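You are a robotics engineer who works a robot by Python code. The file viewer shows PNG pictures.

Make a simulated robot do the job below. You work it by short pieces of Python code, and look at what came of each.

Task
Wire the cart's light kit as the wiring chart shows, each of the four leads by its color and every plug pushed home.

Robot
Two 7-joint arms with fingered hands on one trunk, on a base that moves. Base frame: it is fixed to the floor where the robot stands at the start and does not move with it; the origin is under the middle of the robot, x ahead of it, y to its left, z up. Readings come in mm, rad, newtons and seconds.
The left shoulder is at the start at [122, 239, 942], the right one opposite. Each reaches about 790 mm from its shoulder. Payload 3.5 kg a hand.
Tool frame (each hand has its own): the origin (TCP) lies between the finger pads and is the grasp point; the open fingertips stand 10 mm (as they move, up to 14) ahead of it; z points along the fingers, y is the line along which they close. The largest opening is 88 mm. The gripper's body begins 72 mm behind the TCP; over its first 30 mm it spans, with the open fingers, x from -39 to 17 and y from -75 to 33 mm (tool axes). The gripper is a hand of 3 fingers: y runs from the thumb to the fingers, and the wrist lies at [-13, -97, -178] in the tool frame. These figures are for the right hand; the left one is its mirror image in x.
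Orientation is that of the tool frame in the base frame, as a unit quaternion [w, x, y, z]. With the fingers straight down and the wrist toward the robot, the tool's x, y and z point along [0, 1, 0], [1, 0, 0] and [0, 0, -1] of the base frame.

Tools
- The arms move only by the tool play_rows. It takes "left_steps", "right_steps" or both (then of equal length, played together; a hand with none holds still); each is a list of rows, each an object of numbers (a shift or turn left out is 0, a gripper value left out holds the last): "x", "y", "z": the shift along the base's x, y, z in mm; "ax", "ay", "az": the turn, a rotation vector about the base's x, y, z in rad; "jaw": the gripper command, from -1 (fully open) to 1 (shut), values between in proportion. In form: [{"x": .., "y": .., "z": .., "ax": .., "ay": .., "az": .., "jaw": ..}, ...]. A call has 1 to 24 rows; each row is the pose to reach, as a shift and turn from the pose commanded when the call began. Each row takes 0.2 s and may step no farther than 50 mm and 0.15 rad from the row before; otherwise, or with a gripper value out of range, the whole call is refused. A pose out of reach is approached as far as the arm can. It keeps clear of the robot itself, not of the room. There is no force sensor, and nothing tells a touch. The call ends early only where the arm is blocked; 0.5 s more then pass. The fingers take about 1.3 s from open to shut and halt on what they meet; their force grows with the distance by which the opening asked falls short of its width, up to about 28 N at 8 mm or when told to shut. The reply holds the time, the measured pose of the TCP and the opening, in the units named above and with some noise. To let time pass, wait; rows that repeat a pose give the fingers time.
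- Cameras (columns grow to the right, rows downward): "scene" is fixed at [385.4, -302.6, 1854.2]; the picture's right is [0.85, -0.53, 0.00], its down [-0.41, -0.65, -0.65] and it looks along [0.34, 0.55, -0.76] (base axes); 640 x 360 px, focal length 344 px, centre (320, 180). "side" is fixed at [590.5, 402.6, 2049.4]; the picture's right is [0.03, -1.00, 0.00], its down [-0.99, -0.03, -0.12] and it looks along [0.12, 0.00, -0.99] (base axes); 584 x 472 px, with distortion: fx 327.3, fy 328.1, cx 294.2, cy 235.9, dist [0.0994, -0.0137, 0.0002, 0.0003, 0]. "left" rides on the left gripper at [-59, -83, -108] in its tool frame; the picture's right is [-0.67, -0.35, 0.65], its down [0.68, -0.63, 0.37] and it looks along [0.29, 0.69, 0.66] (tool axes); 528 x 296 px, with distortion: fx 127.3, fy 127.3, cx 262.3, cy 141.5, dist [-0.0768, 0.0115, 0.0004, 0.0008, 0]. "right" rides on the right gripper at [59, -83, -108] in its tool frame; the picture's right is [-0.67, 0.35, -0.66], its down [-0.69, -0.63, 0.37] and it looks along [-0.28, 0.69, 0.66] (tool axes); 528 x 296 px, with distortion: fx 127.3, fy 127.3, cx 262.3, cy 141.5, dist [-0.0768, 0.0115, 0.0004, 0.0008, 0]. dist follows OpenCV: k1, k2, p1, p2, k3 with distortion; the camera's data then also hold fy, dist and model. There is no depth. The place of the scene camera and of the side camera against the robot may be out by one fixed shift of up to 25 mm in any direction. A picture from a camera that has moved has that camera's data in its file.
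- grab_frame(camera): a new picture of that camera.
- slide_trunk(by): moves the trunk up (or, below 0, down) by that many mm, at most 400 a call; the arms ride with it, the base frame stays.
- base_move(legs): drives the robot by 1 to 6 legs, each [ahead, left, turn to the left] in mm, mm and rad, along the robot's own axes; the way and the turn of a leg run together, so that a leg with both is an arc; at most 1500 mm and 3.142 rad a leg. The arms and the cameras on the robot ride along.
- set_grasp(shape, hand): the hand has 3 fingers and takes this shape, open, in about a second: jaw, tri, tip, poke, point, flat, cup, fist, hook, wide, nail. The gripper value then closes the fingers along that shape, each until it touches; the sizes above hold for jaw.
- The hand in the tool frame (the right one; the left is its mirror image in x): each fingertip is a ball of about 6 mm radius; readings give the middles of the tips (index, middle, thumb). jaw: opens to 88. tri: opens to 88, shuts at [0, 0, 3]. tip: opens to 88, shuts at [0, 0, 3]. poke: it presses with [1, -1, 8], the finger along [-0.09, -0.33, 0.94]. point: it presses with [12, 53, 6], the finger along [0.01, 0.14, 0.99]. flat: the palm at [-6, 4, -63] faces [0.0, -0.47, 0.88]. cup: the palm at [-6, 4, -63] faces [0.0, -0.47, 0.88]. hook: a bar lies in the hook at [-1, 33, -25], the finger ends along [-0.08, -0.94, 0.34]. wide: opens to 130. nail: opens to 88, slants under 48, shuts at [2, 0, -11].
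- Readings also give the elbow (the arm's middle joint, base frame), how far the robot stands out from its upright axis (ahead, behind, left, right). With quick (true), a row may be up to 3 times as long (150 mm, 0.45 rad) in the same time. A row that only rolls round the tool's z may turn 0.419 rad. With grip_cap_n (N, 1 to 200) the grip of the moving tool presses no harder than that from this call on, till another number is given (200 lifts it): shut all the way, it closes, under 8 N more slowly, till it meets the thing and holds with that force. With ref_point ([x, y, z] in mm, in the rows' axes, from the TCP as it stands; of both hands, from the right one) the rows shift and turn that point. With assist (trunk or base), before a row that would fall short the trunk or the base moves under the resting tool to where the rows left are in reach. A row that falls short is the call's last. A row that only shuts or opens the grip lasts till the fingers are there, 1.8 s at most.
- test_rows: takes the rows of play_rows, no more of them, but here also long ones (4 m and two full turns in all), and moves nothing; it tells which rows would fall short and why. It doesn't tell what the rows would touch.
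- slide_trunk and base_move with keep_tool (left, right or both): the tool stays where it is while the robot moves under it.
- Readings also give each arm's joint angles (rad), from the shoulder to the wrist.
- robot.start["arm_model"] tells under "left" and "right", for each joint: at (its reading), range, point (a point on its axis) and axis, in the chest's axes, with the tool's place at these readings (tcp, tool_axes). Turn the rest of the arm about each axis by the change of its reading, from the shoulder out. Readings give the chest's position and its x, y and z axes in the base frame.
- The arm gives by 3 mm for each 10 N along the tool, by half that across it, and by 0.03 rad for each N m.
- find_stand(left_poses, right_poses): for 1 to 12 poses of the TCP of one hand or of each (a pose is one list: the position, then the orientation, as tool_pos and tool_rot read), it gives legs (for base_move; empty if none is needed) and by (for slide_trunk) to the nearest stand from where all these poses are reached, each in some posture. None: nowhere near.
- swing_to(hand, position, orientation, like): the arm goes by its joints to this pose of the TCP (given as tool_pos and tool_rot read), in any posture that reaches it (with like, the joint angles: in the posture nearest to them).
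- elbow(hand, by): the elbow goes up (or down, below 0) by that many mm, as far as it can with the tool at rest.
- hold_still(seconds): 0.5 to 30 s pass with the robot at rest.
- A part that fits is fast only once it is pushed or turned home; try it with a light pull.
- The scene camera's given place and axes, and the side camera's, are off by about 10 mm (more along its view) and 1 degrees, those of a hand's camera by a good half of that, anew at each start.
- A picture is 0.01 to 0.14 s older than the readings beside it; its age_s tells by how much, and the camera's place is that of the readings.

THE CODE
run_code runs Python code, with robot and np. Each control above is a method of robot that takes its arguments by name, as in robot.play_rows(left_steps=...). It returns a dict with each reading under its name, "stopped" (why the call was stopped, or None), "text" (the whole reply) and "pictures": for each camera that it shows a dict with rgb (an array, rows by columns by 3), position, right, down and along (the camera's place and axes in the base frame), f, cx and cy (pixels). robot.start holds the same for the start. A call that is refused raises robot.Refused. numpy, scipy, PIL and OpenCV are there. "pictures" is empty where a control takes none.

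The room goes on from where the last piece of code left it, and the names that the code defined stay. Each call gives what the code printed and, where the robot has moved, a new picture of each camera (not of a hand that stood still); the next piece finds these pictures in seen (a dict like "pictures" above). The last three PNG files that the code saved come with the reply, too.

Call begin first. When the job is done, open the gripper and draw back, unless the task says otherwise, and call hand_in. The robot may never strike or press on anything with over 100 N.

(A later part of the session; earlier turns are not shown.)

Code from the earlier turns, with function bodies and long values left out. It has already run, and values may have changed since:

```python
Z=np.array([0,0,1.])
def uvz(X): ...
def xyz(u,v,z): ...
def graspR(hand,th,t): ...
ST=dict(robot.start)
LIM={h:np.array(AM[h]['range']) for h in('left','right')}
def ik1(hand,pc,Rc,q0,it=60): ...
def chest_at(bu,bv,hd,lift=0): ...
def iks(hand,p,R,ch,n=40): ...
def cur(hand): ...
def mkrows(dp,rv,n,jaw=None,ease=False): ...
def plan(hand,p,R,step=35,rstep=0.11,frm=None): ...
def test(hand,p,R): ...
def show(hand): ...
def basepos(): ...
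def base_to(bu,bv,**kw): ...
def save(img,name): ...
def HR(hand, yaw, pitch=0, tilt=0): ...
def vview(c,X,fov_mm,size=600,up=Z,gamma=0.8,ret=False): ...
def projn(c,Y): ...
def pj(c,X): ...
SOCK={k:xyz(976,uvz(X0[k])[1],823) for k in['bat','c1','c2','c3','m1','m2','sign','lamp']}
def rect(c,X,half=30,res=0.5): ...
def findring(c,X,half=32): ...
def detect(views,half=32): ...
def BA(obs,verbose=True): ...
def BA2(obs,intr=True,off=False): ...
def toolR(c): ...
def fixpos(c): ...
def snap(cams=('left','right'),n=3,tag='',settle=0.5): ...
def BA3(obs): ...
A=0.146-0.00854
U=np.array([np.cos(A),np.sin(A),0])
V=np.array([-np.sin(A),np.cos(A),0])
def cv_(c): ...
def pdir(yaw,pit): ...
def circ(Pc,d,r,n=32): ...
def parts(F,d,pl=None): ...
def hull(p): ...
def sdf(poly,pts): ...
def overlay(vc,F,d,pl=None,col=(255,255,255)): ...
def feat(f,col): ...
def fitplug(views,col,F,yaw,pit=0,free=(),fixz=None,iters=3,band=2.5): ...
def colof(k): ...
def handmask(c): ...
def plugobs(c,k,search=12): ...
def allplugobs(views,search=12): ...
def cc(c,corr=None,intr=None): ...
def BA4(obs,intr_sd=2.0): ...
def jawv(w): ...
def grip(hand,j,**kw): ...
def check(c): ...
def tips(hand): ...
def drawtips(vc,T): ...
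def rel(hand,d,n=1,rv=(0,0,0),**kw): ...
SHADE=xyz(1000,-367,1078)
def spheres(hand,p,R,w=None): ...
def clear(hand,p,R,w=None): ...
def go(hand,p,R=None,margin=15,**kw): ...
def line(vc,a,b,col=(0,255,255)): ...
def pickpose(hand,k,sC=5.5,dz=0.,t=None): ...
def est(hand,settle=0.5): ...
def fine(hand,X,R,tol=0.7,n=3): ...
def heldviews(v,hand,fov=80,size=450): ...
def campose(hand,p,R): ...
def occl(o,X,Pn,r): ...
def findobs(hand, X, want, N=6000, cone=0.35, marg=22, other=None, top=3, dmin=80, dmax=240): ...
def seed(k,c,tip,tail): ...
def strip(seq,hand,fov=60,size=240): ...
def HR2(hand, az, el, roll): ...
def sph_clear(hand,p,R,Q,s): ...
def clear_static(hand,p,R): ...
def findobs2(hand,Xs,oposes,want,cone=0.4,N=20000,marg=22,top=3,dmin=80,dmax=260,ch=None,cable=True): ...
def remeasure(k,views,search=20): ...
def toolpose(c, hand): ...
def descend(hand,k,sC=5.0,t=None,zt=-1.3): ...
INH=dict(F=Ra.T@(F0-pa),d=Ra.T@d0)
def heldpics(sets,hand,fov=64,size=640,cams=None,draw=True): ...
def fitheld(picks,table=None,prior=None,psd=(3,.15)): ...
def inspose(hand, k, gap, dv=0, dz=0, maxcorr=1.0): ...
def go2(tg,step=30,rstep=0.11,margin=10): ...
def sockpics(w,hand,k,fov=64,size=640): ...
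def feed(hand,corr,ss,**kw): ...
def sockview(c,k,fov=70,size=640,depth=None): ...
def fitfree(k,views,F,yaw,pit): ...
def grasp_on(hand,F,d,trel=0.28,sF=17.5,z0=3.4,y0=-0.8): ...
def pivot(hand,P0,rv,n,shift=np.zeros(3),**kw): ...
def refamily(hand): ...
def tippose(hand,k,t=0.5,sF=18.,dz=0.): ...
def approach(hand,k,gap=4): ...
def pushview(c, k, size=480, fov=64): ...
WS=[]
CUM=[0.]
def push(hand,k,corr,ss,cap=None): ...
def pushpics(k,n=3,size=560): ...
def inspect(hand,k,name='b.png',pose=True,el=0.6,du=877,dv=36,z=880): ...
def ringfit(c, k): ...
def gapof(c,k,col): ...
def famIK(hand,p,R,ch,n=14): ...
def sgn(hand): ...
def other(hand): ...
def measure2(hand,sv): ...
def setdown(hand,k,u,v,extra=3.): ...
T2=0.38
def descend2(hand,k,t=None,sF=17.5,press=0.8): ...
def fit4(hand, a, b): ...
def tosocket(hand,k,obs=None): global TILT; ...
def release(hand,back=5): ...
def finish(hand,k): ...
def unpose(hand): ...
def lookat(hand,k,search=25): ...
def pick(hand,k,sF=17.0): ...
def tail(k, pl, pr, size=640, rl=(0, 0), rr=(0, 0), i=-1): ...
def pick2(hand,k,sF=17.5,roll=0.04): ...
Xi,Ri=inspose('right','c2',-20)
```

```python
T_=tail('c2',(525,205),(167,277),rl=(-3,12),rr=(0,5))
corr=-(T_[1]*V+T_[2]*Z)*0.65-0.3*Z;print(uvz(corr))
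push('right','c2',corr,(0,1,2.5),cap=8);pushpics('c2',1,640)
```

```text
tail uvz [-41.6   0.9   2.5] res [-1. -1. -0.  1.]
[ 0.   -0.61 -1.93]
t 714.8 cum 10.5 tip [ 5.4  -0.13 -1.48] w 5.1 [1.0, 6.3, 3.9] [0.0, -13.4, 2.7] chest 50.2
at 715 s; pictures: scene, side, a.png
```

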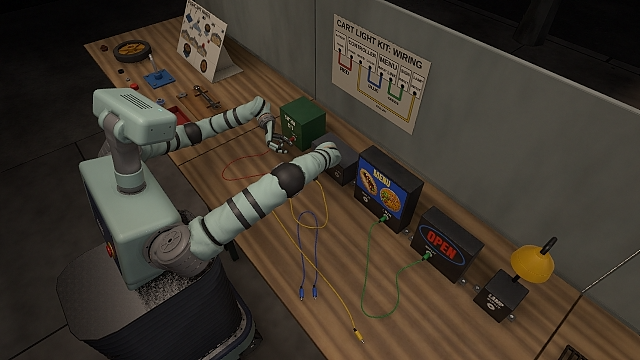

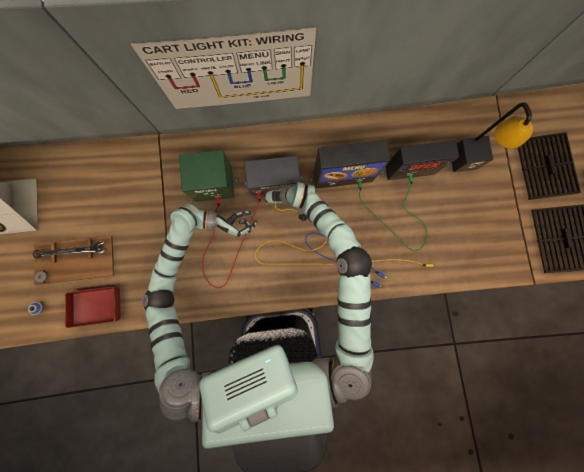

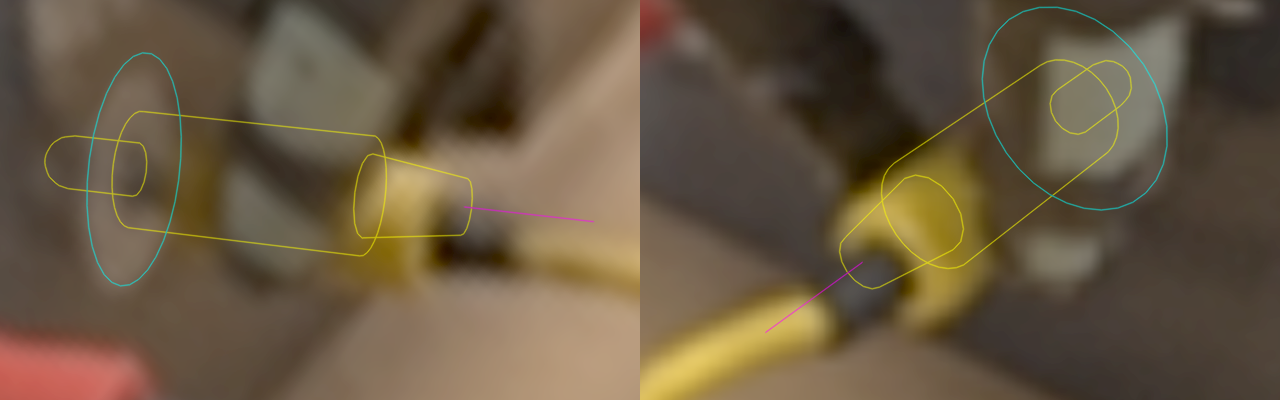

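```python
T_=tail('c2',(513,248),(187,310),rl=(-3,12),rr=(0,5))
grip('right',jawv(19));w=snap();WS.append(w);pushpics('c2',1,640)
```

```text
tail uvz [-40.2   0.1  -2.2] res [-2. -2. -1.  3.]
right w 18.0 [[-0.2, 16.1, 4.7], [-6.9, -3.2, -41.3], [0.3, -17.4, 2.3]]
at 717 s; pictures: scene, right, side, a.png
```

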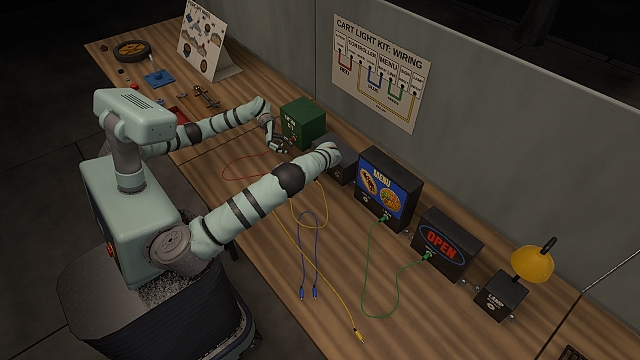

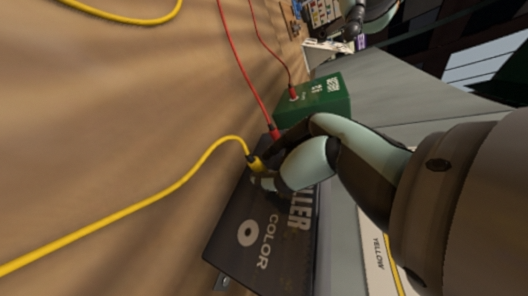

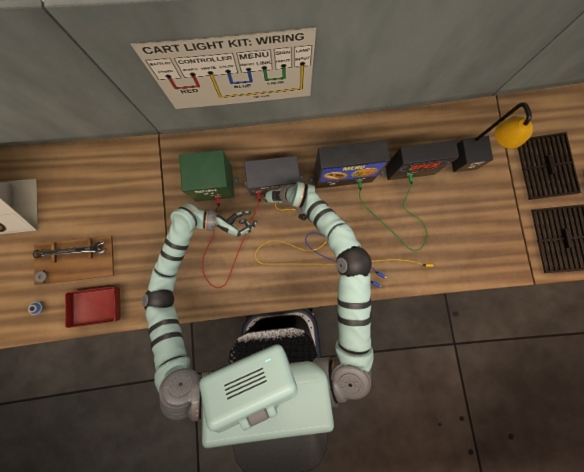

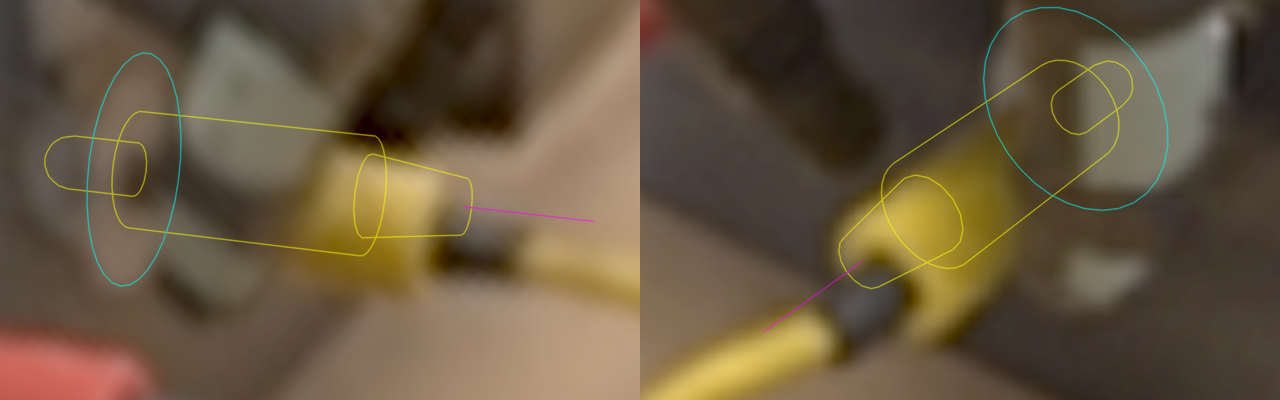

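```python
def regrasp(hand,k,T_,s0=17.5,e=0.9,cap=8):
    E=SOCK[k]+T_[0]*U+T_[1]*V+T_[2]*Z;piv=SOCK[k]+1.5*U;d=(piv-E)/np.linalg.norm(piv-E);F=E+35*d
    p,R=est(hand,0);mid=p+R@np.array([0,-0.4,3.05]);s=(mid-F)@d;print('mid rel axis',uvz(mid-F-s*d),'s',round(s,1),'d',uvz(d))
    X=p+(F-s0*d-e*Z)-mid;print('move',uvz(X-p))
    p,R=fine(hand,X,R,tol=.6,n=2)
    grip(hand,1.0,grip_cap_n=cap);INH['d']=R.T@U;INH['F']=R.T@((T_[0]+35)*U+SOCK[k]+(T_[1]*V+T_[2]*Z)*(24/42)-p);CUM[0]=9
    w=snap();WS.append(w);pushpics(k,1,640)
T_=tail('c2',(517,255),(192,332),rl=(-3,12),rr=(0,5))
regrasp('right','c2',T_)
```

```text
tail uvz [-40.5  -1.1  -3.6] res [ 1.  1.  0. -1.]
mid rel axis [-0.24  2.49  2.07] s -12.3 d [1.   0.03 0.09]
move [-4.93 -2.63 -3.41]
fine 2 [-0.26 -0.59  0.9 ] [ 0.55  0.53 -0.75]
right w 6.5 [[0.8, 8.8, 4.0], [-7.0, -3.2, -43.3], [-0.2, -10.6, 2.5]]
at 721 s; pictures: scene, right, side, a.png
```

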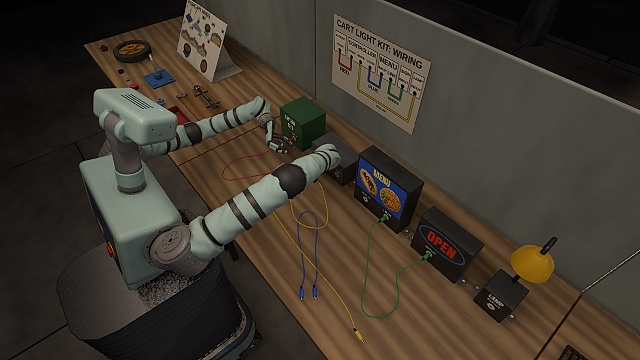

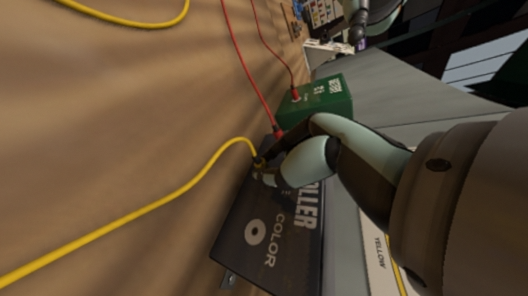

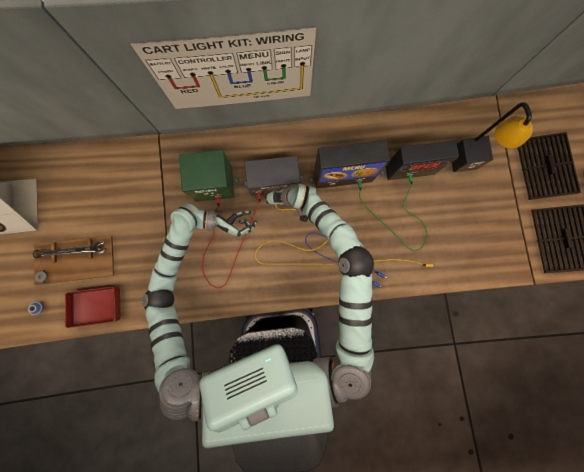

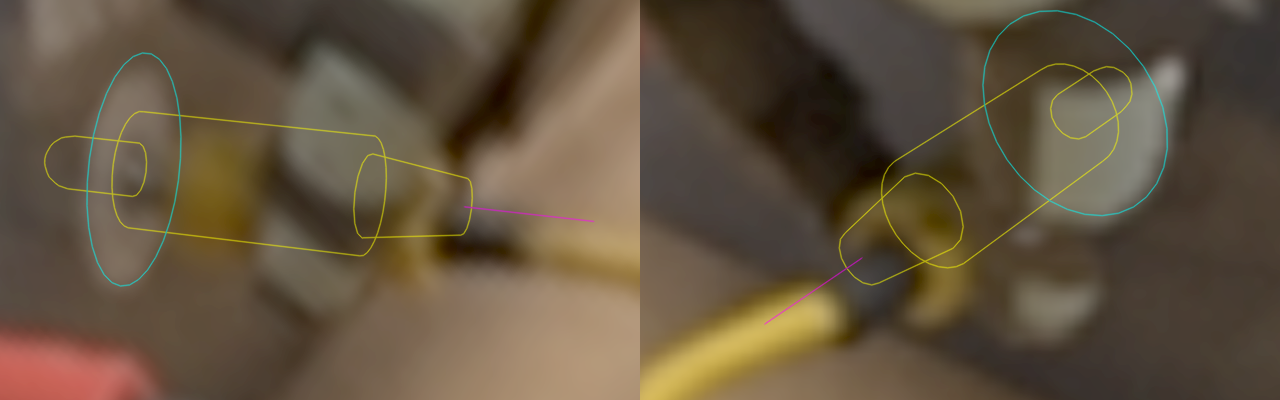

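```python
T_=tail('c2',(520,238),(197,310),rl=(-3,12),rr=(0,3))
push('right','c2',-0.4*T_[2]*Z-0.3*V,(0,1.5,3,4),cap=16);pushpics('c2',1,640)
```

```text
tail uvz [-40.5  -1.7  -1.9] res [-1. -1. -0.  1.]
t 723.2 cum 13 tip [ 6.08  0.31 -1.86] w 5.8 [1.1, 7.8, 4.2] [0.9, -11.1, 2.2] chest 49.6
at 723 s; pictures: scene, side, a.png
```

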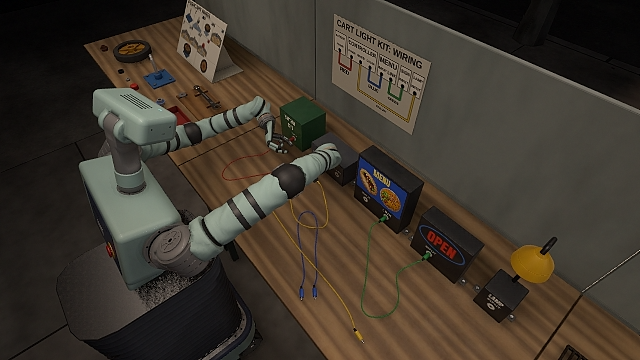

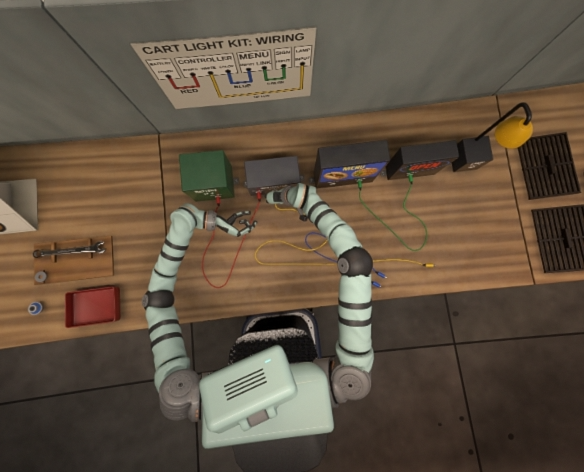

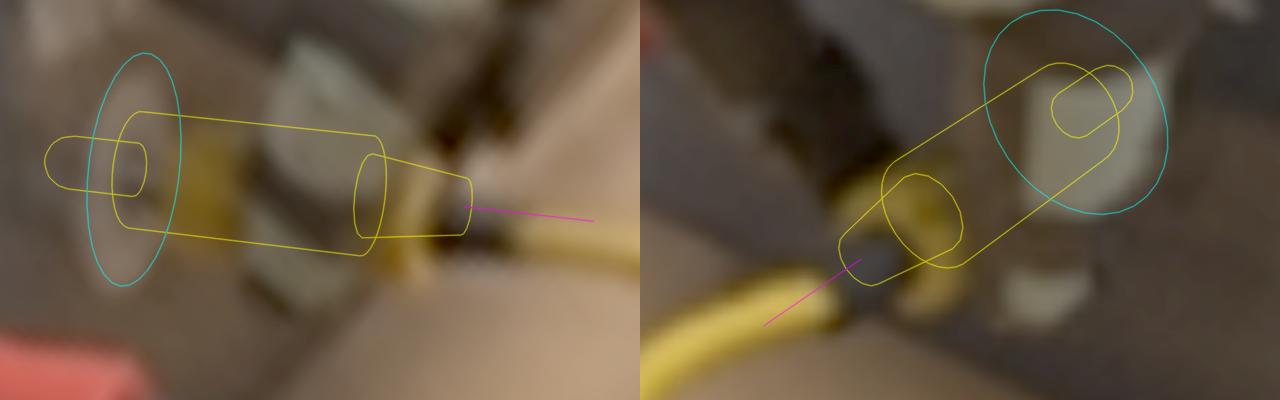

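```python
T_=tail('c2',(512,228),(193,295),rl=(-3,12),rr=(0,3))
push('right','c2',-0.3*T_[2]*Z-0.4*V,(2,4),cap=21);pushpics('c2',1,640)
```

```text
tail uvz [-39.9  -0.9  -0.7] res [-0. -0. -0.  0.]
t 724.5 cum 17 tip [ 8.81  0.46 -1.39] w 5.1 [0.8, 9.1, 4.1] [2.0, -9.5, 1.6] chest 49.5
at 724 s; pictures: scene, side, a.png
```

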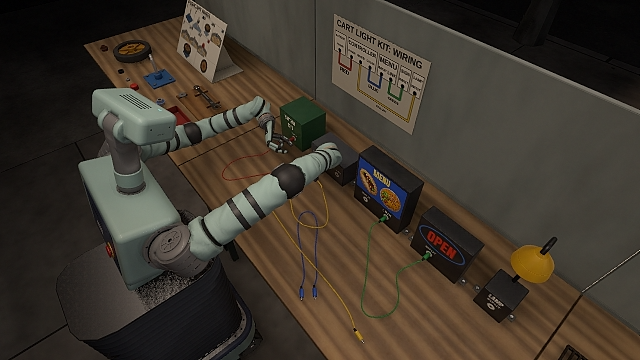

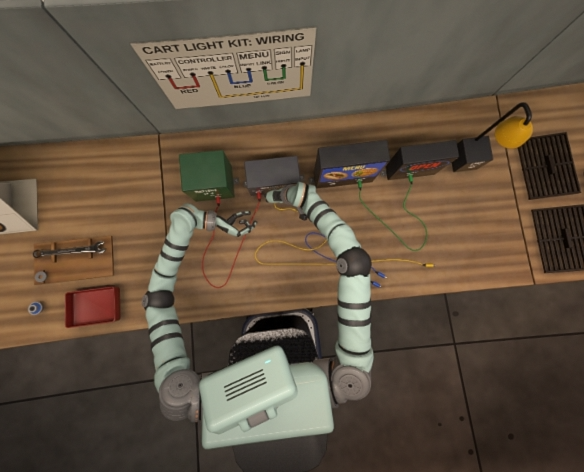

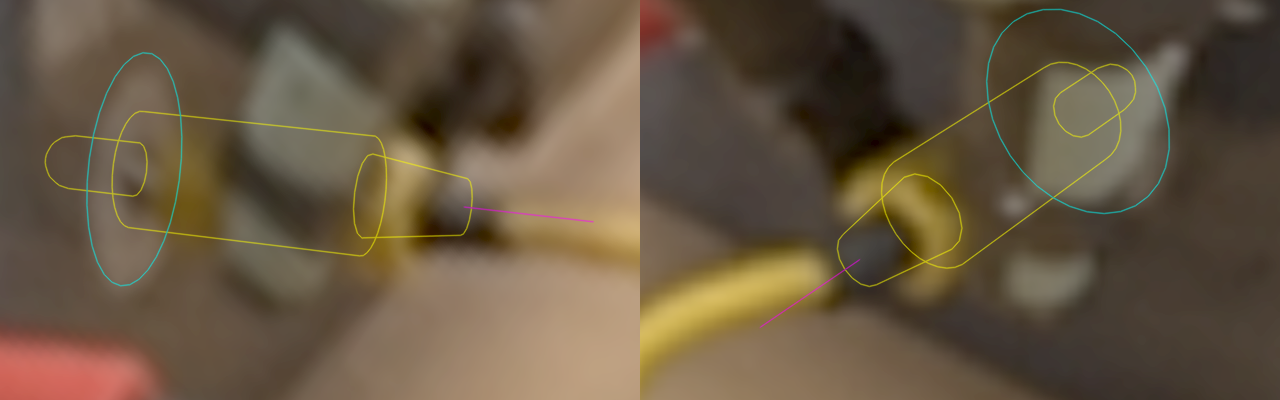

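```python
T_=tail('c2',(497,216),(190,277),rl=(-3,12),rr=(0,3))
push('right','c2',-0.4*T_[2]*Z-0.4*T_[1]*V-0.3*V,(2,4),cap=23);pushpics('c2',1,640)
```

```text
tail uvz [-38.8   0.    0.6] res [ 1.  1.  1. -1.]
t 725.7 cum 21 tip [13.31 -0.15 -1.94] w 5.1 [1.2, 8.1, 4.4] [2.2, -9.9, 2.0] chest 49.5
at 726 s; pictures: scene, right, side, a.png
```

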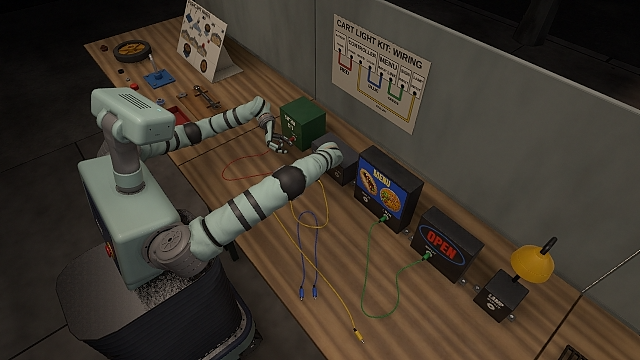

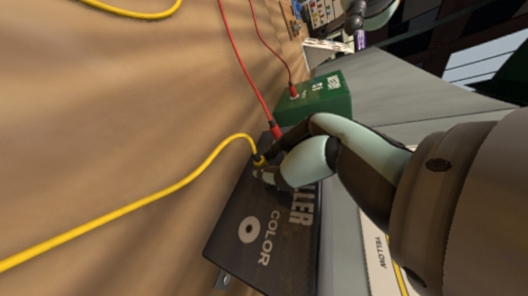

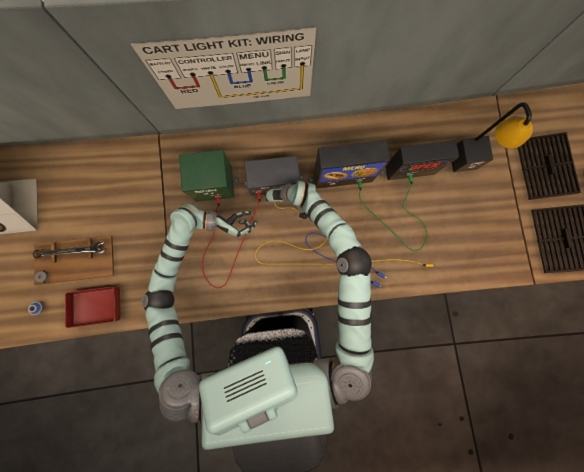

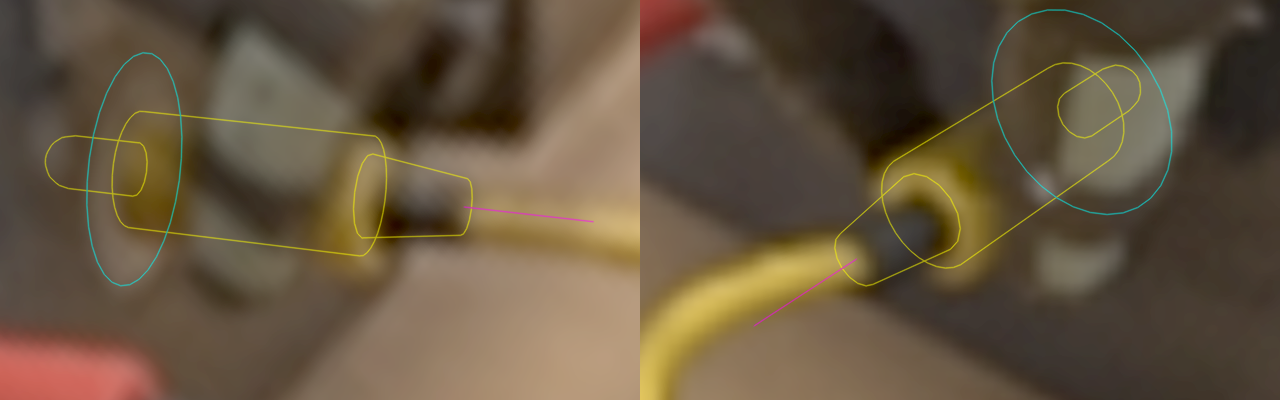

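```python
push('right','c2',0*Z,(1,2),cap=23)
finish('right','c2')
```

```text
t 726.7 cum 23 tip [12.98  0.41 -1.68] w 5.1 [1.2, 8.1, 4.4] [2.2, -9.9, 2.0] chest 49.0
right w 22.9 [[-0.9, 17.4, 2.9], [-7.0, -3.7, -41.3], [-0.3, -18.0, 2.0]]
right uvz [832.94 219.54 928.9 ] q [ 2.6   1.18 -2.57  1.94 -1.13  0.24  2.74] elb [ 539.88   28.39 1266.3 ] w 22.7
   err 3.1 mm 0.009 rad
left uvz [875.22 318.68 882.1 ] q [ 1.48  0.28 -0.66  0.85  2.32 -1.66 -2.18] elb [659.   640.64 977.4 ] w 28.2
   err 2.8 mm 0.009 rad
cam [-52.83 102.53  64.91]
c2 ring shift [ 0.5  -0.12] 46 -1.02 edges [-34.95 -24.97   3.19] cam [-60.28  97.81  65.38]
at 734 s; pictures: scene, right, left, side, a.png, b.png
```

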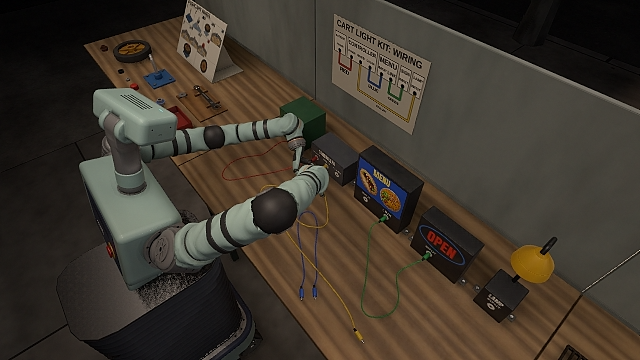

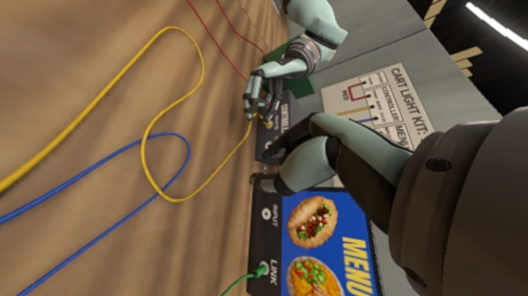

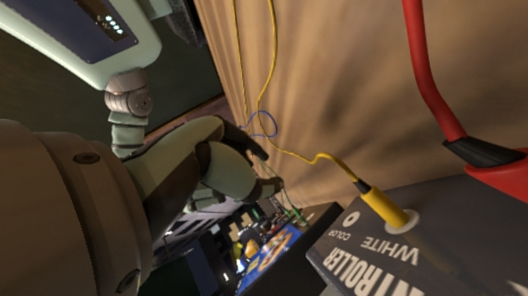

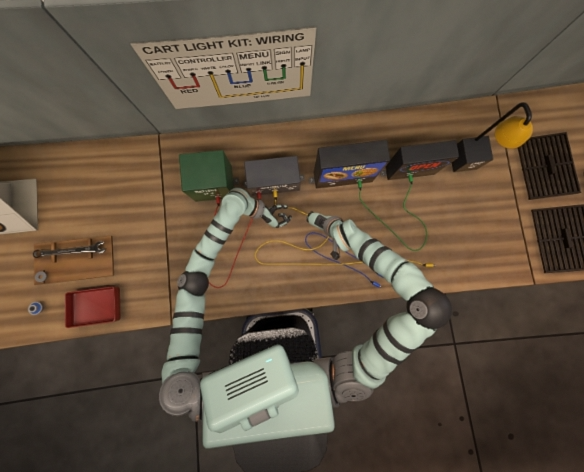

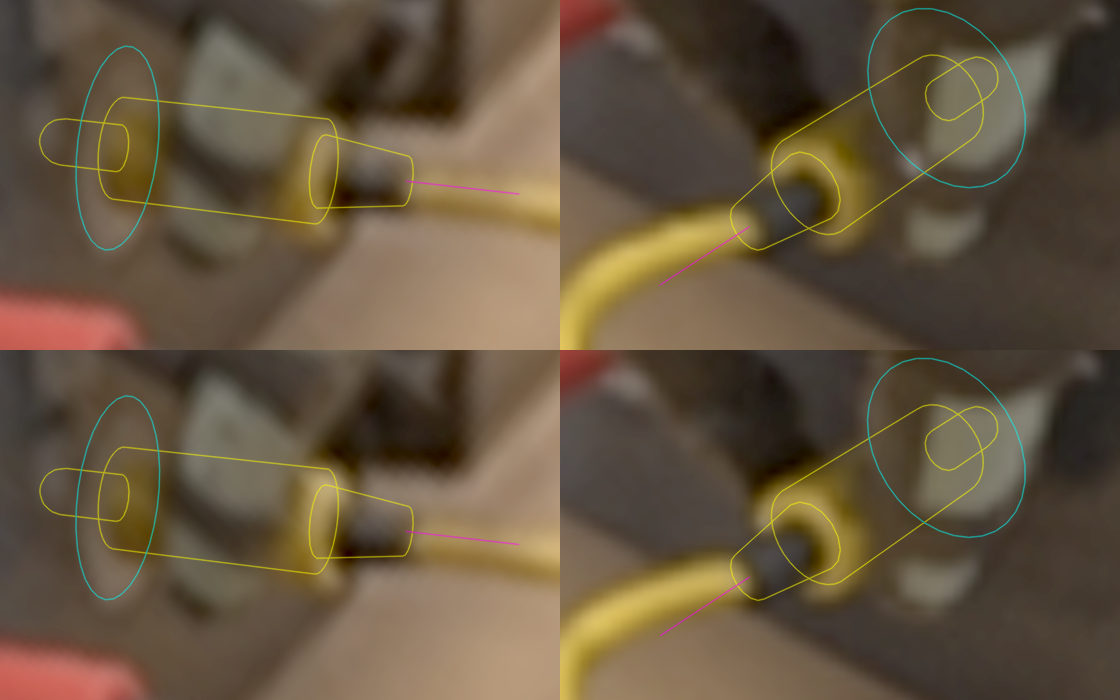

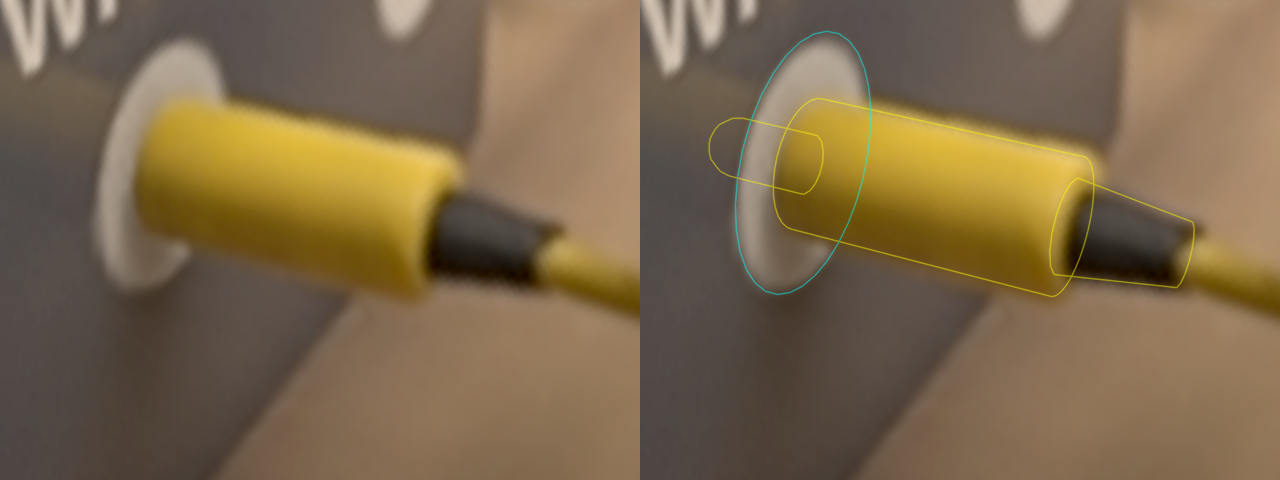

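```python
bu,bv,_=basepos()
go('left',xyz(850,bv-20,965),HR2('left',1.5,0.3,-1.2))
go('right',xyz(bu+540,bv-290,990),HR('right',1.0,0.0,0.3))
go('left',xyz(bu+635,bv-66,965),HR2('left',1.33,.12,-.9))
```

```text
left uvz [848.86 409.04 965.4 ] q [ 1.2   0.62 -0.51  1.47  2.39 -1.29 -1.74] elb [629.13 763.29 938.4 ] w 28.2
   err 1.3 mm 0.004 rad
right uvz [800.7  136.07 989.1 ] q [ 2.54  1.64 -2.24  1.97 -1.38  0.78  2.45] elb [ 460.71  -60.8  1211.5 ] w 22.7
   err 2.8 mm 0.008 rad
left uvz [898.23 363.85 965.7 ] q [ 1.19  0.45 -0.48  1.31  2.26 -0.98 -1.68] elb [631.7  715.49 915.9 ] w 28.2
   err 2.1 mm 0.004 rad
at 739 s; pictures: scene, right, left, side
```

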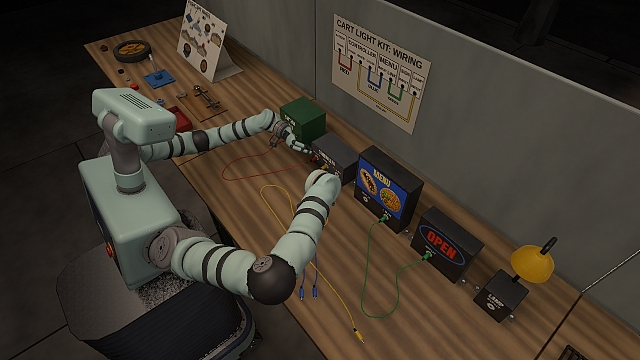

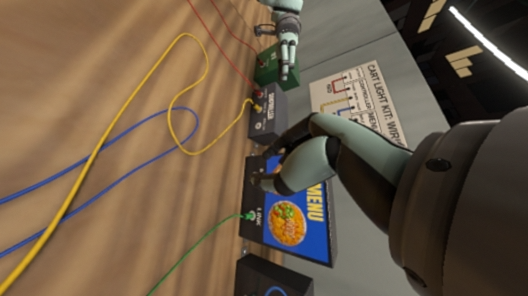

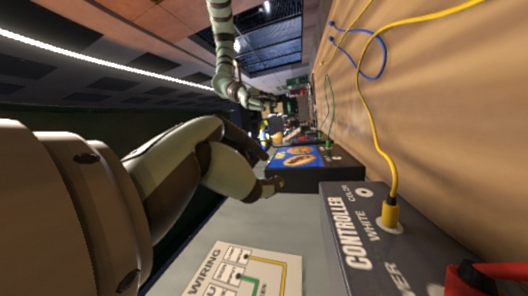

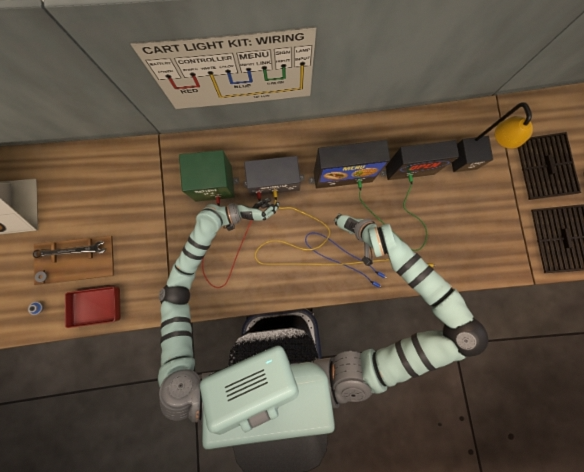

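```python
base_to(132,50);refamily('right');show('right')
v=lookat('right','ye2',30)
```

```text
base [125.55  50.07  -0.01]
right uvz [ 664.   -246.41  991.2 ] q [ 1.42  1.65 -0.92  1.97  2.07 -1.14 -0.06] elb [ 336.59 -462.59 1132.4 ] w 22.7
right uvz [ 664.   -246.41  991.2 ] q [ 1.42  1.65 -0.92  1.97  2.07 -1.14 -0.06] elb [ 336.59 -462.59 1132.4 ] w 22.7
right uvz [ 637.24 -169.11  856.3 ] q [ 1.54  1.09 -1.31  2.17  1.58 -2.17  2.15] elb [ 468.41 -376.64 1069.9 ] w 22.7
   err 1.3 mm 0.001 rad
ye2 2 views [ 635.42 -175.59  807.68] yaw -1.694 e 0.17 moved [ 0.17 -0.68 -1.34] 0.005
at 749 s; pictures: scene, right, left, side, a.png
```

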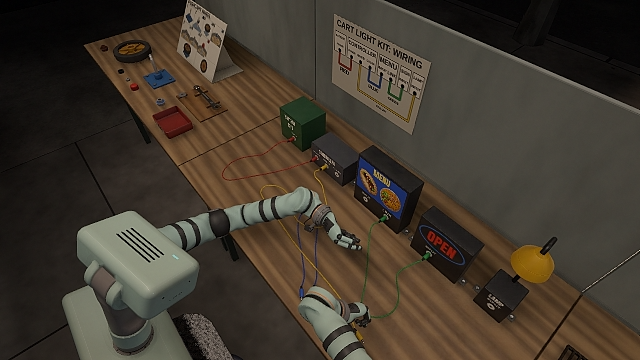

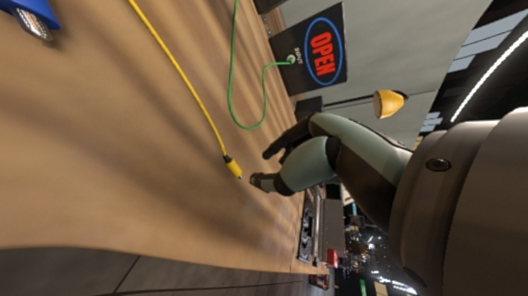

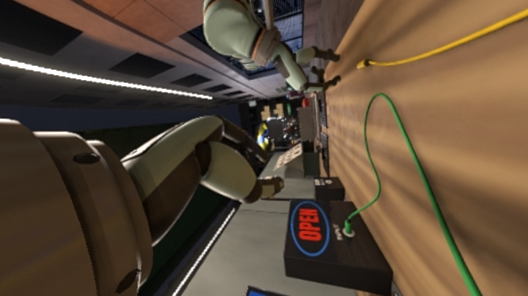

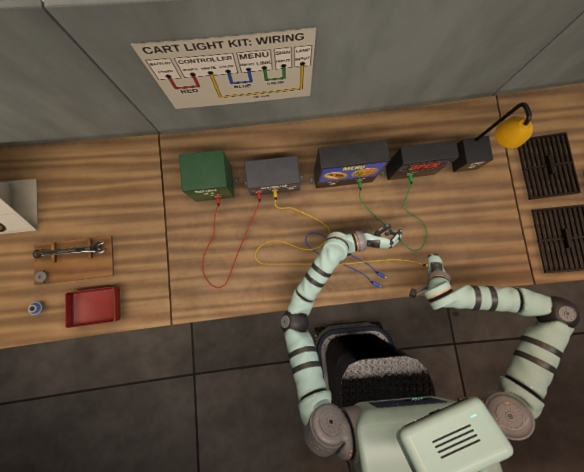

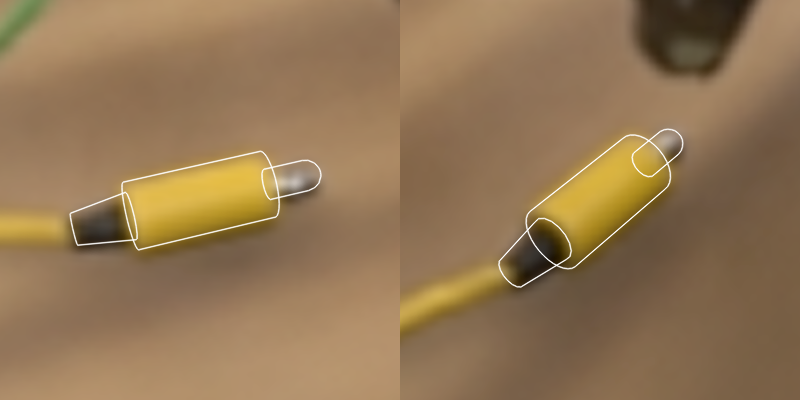

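```python
save(pick2('right','ye2'),'a.png');show('right')
```

```text
fine 1 [ 0.55  0.55 -0.65] [-2.81 -2.18 -3.49]
fine 2 [ 1.05  1.69 -0.23] [3.12 3.2  5.46]
at [-0.17  0.38  0.47] [808.06 850.72 809.26]
right w 7.1 [[1.1, 8.7, 3.2], [-6.5, -2.9, -41.8], [-2.2, -14.0, 2.0]]
[np.float64(807.1), np.float64(851.1), np.float64(808.5)] [[1.1, 8.7, 3.2], [-6.5, -2.9, -41.8], [-2.2, -14.0, 2.0]] 6.1
762.3 [[1.0, 8.8, 2.6], [-7.2, -3.2, -44.3], [-0.6, -13.4, 3.3]] 7.8
right uvz [ 636.79 -169.46  821.5 ] q [ 1.46  1.06 -1.35  2.17  1.43 -2.16  2.19] elb [ 468.44 -374.93 1044.2 ] w 7.8
at 762 s; pictures: scene, right, side, a.png
```

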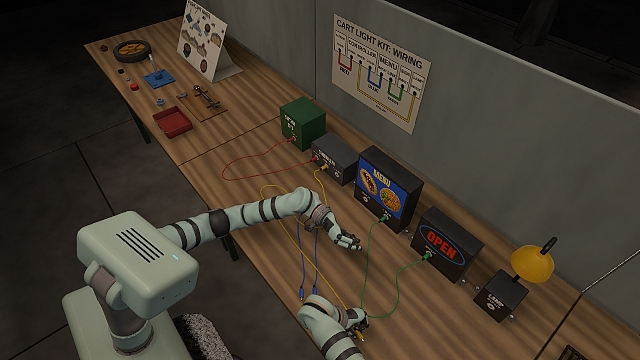

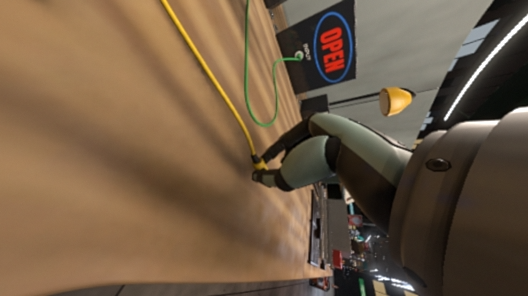

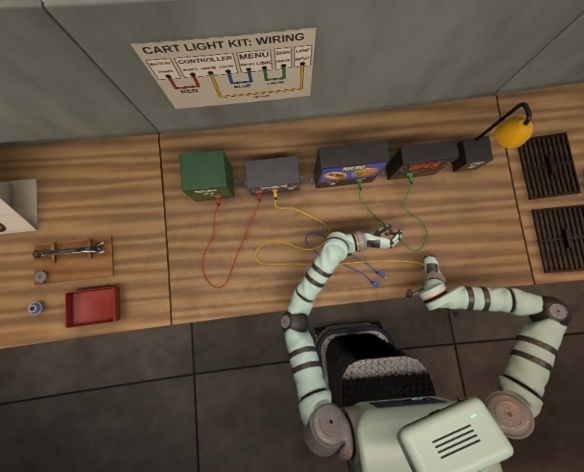

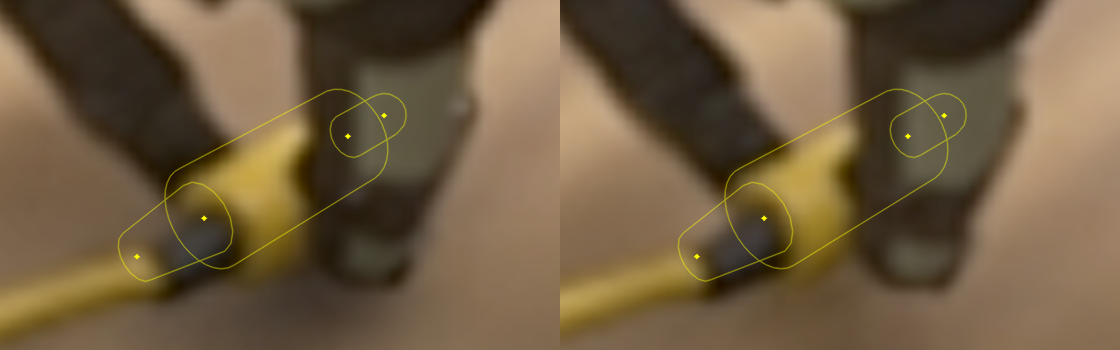

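```python
bu,bv,_=basepos();sv=uvz(SOCK['lamp'])[1]
def pathclear(tu,tv):
    bu,bv,_=basepos();D=(tu-bu)*U+(tv-bv)*V
    return {h:round(min(clear_static(h,cur(h)[0]+D*t,cur(h)[1]) for t in np.linspace(0,1,15)),1) for h in('left','right')}
go('right',xyz(670,-165,843),graspR('right',A-0.85,T2),step=22,rstep=.12,margin=8,quiet=True)
go('right',xyz(bu+570,bv-165,848),graspR('right',A,T2),step=22,rstep=.12,margin=8)
pc=pathclear(260,sv+76);print(ST['right_fingertips'],pc);assert min(pc.values())>12
base_to(260,sv+76);print(ST['time'],ST['right_fingertips'])
va,vb=measure2('right',sv)
```

```text
right uvz [ 695.27 -117.38  847.4 ] q [ 1.38  1.22 -1.16  1.8   1.98 -0.87 -0.72] elb [ 433.95 -411.95 1055.4 ] w 7.3
   err 2.6 mm 0.008 rad
[[1.0, 8.8, 2.6], [-7.2, -3.2, -44.3], [-0.6, -13.4, 3.3]] {'left': np.float64(61.4), 'right': np.float64(25.8)}
base [ 262.68 -289.73   -0.01]
769.1 [[1.0, 8.8, 2.6], [-7.2, -3.2, -44.3], [-1.0, -11.9, 2.6]]
772.5 7.2 [[1.0, 8.8, 2.6], [-7.2, -3.2, -44.3], [-1.0, -11.9, 2.6]]
right uvz [ 795.32 -376.43  855.7 ] q [ 1.41  1.02 -1.1   1.71  2.28 -1.17 -1.06] elb [ 603.3  -707.85 1034.5 ] w 7.2
left uvz [ 896.64 -357.74  965.6 ] q [ 1.18  0.45 -0.48  1.31  2.26 -0.98 -1.68] elb [625.17  -3.1  917.6 ] w 28.2
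at 772 s; pictures: scene, right, left, side, a.png
```

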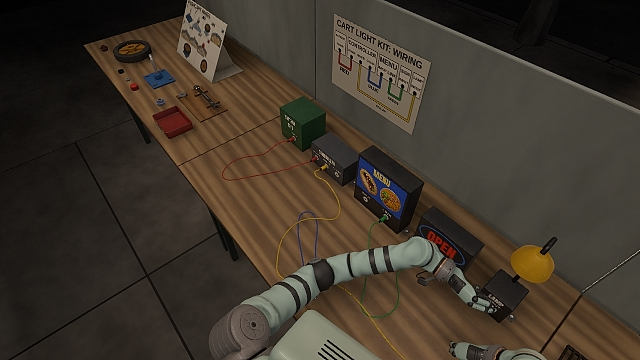

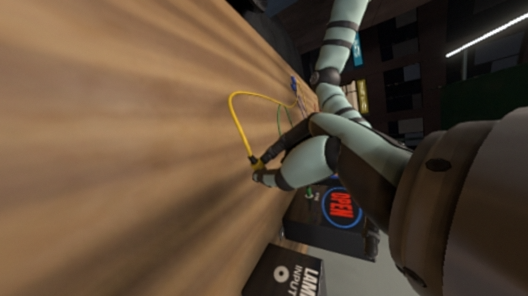

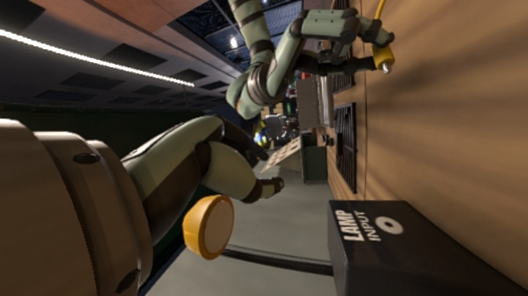

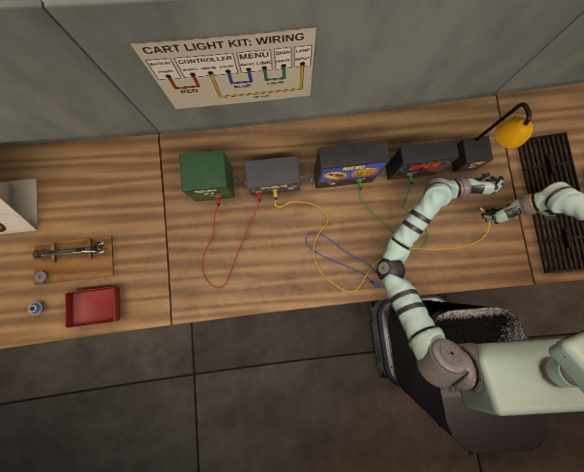

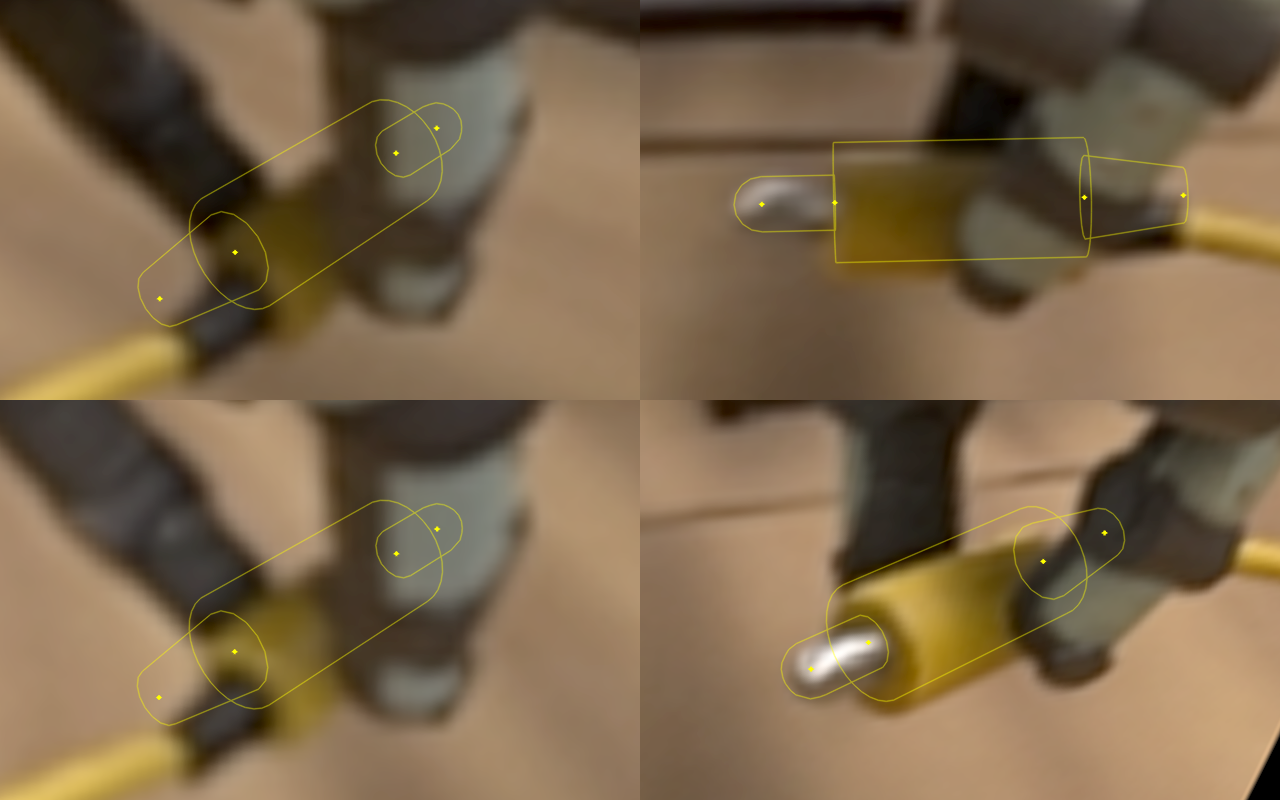

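```python
fit4('right',[(187,352),(255,292),(765,205),(836,212),(1183,222)],[(186,750),(256,692),(815,672),(874,652)])
Xi,Ri=inspose('right','lamp',-16);Pn,r=spheres('right',Xi,Ri);print('shade room',(np.linalg.norm(Pn-SHADE,axis=1)-62-r).min())
assert (np.linalg.norm(Pn-SHADE,axis=1)-62-r).min()>15
tosocket('right','lamp');print(ST['right_fingertips'])
```

```text
F [-14.56  -0.5    9.91] d [-0.958, 0.083, 0.274] sd [0.34 0.55 0.31 0.02 0.02] res [-0.07  0.01 -0.24 -0.02 -0.    0.6   0.27 -0.27 -0.8  -0.06 -0.09  0.11 -0.42 -0.08  0.29 -0.12 -0.77 -0.39  0.22 -0.07  0.28  0.68 -0.56]
shade room 20.413985357875134
[ 918.5  -364.32  850.81] [-0.01  0.1  -0.08]
left uvz [ 857.93 -281.41  950.8 ] q [ 1.14  0.57 -0.39  1.34  2.51 -1.57 -2.04] elb [621.01  39.78 921.6 ] w 28.2
right uvz [ 834.79 -392.49  851.7 ] q [ 1.52  1.06 -1.26  1.74  1.89 -0.9  -0.39] elb [ 608.49 -707.55 1060.3 ] w 7.2
right uvz [ 921.45 -365.21  852.7 ] q [ 1.58  0.78 -1.22  1.23  2.08 -1.03 -0.65] elb [ 648.55 -634.66 1045.6 ] w 7.2
   err 2.1 mm 0.002 rad
778.0 7.2
right uvz [ 938.83 -364.38  849.7 ] q [ 1.59  0.71 -1.2   1.09  2.12 -1.08 -0.72] elb [ 653.45 -613.12 1044.  ] w 7.2
tip-socket [-4.26  0.53 -1.28] dir [ 1.    0.   -0.01]
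[[1.0, 8.8, 2.6], [-7.2, -3.2, -44.3], [-1.0, -11.9, 2.6]]
at 778 s; pictures: scene, right, left, side, a.png
```

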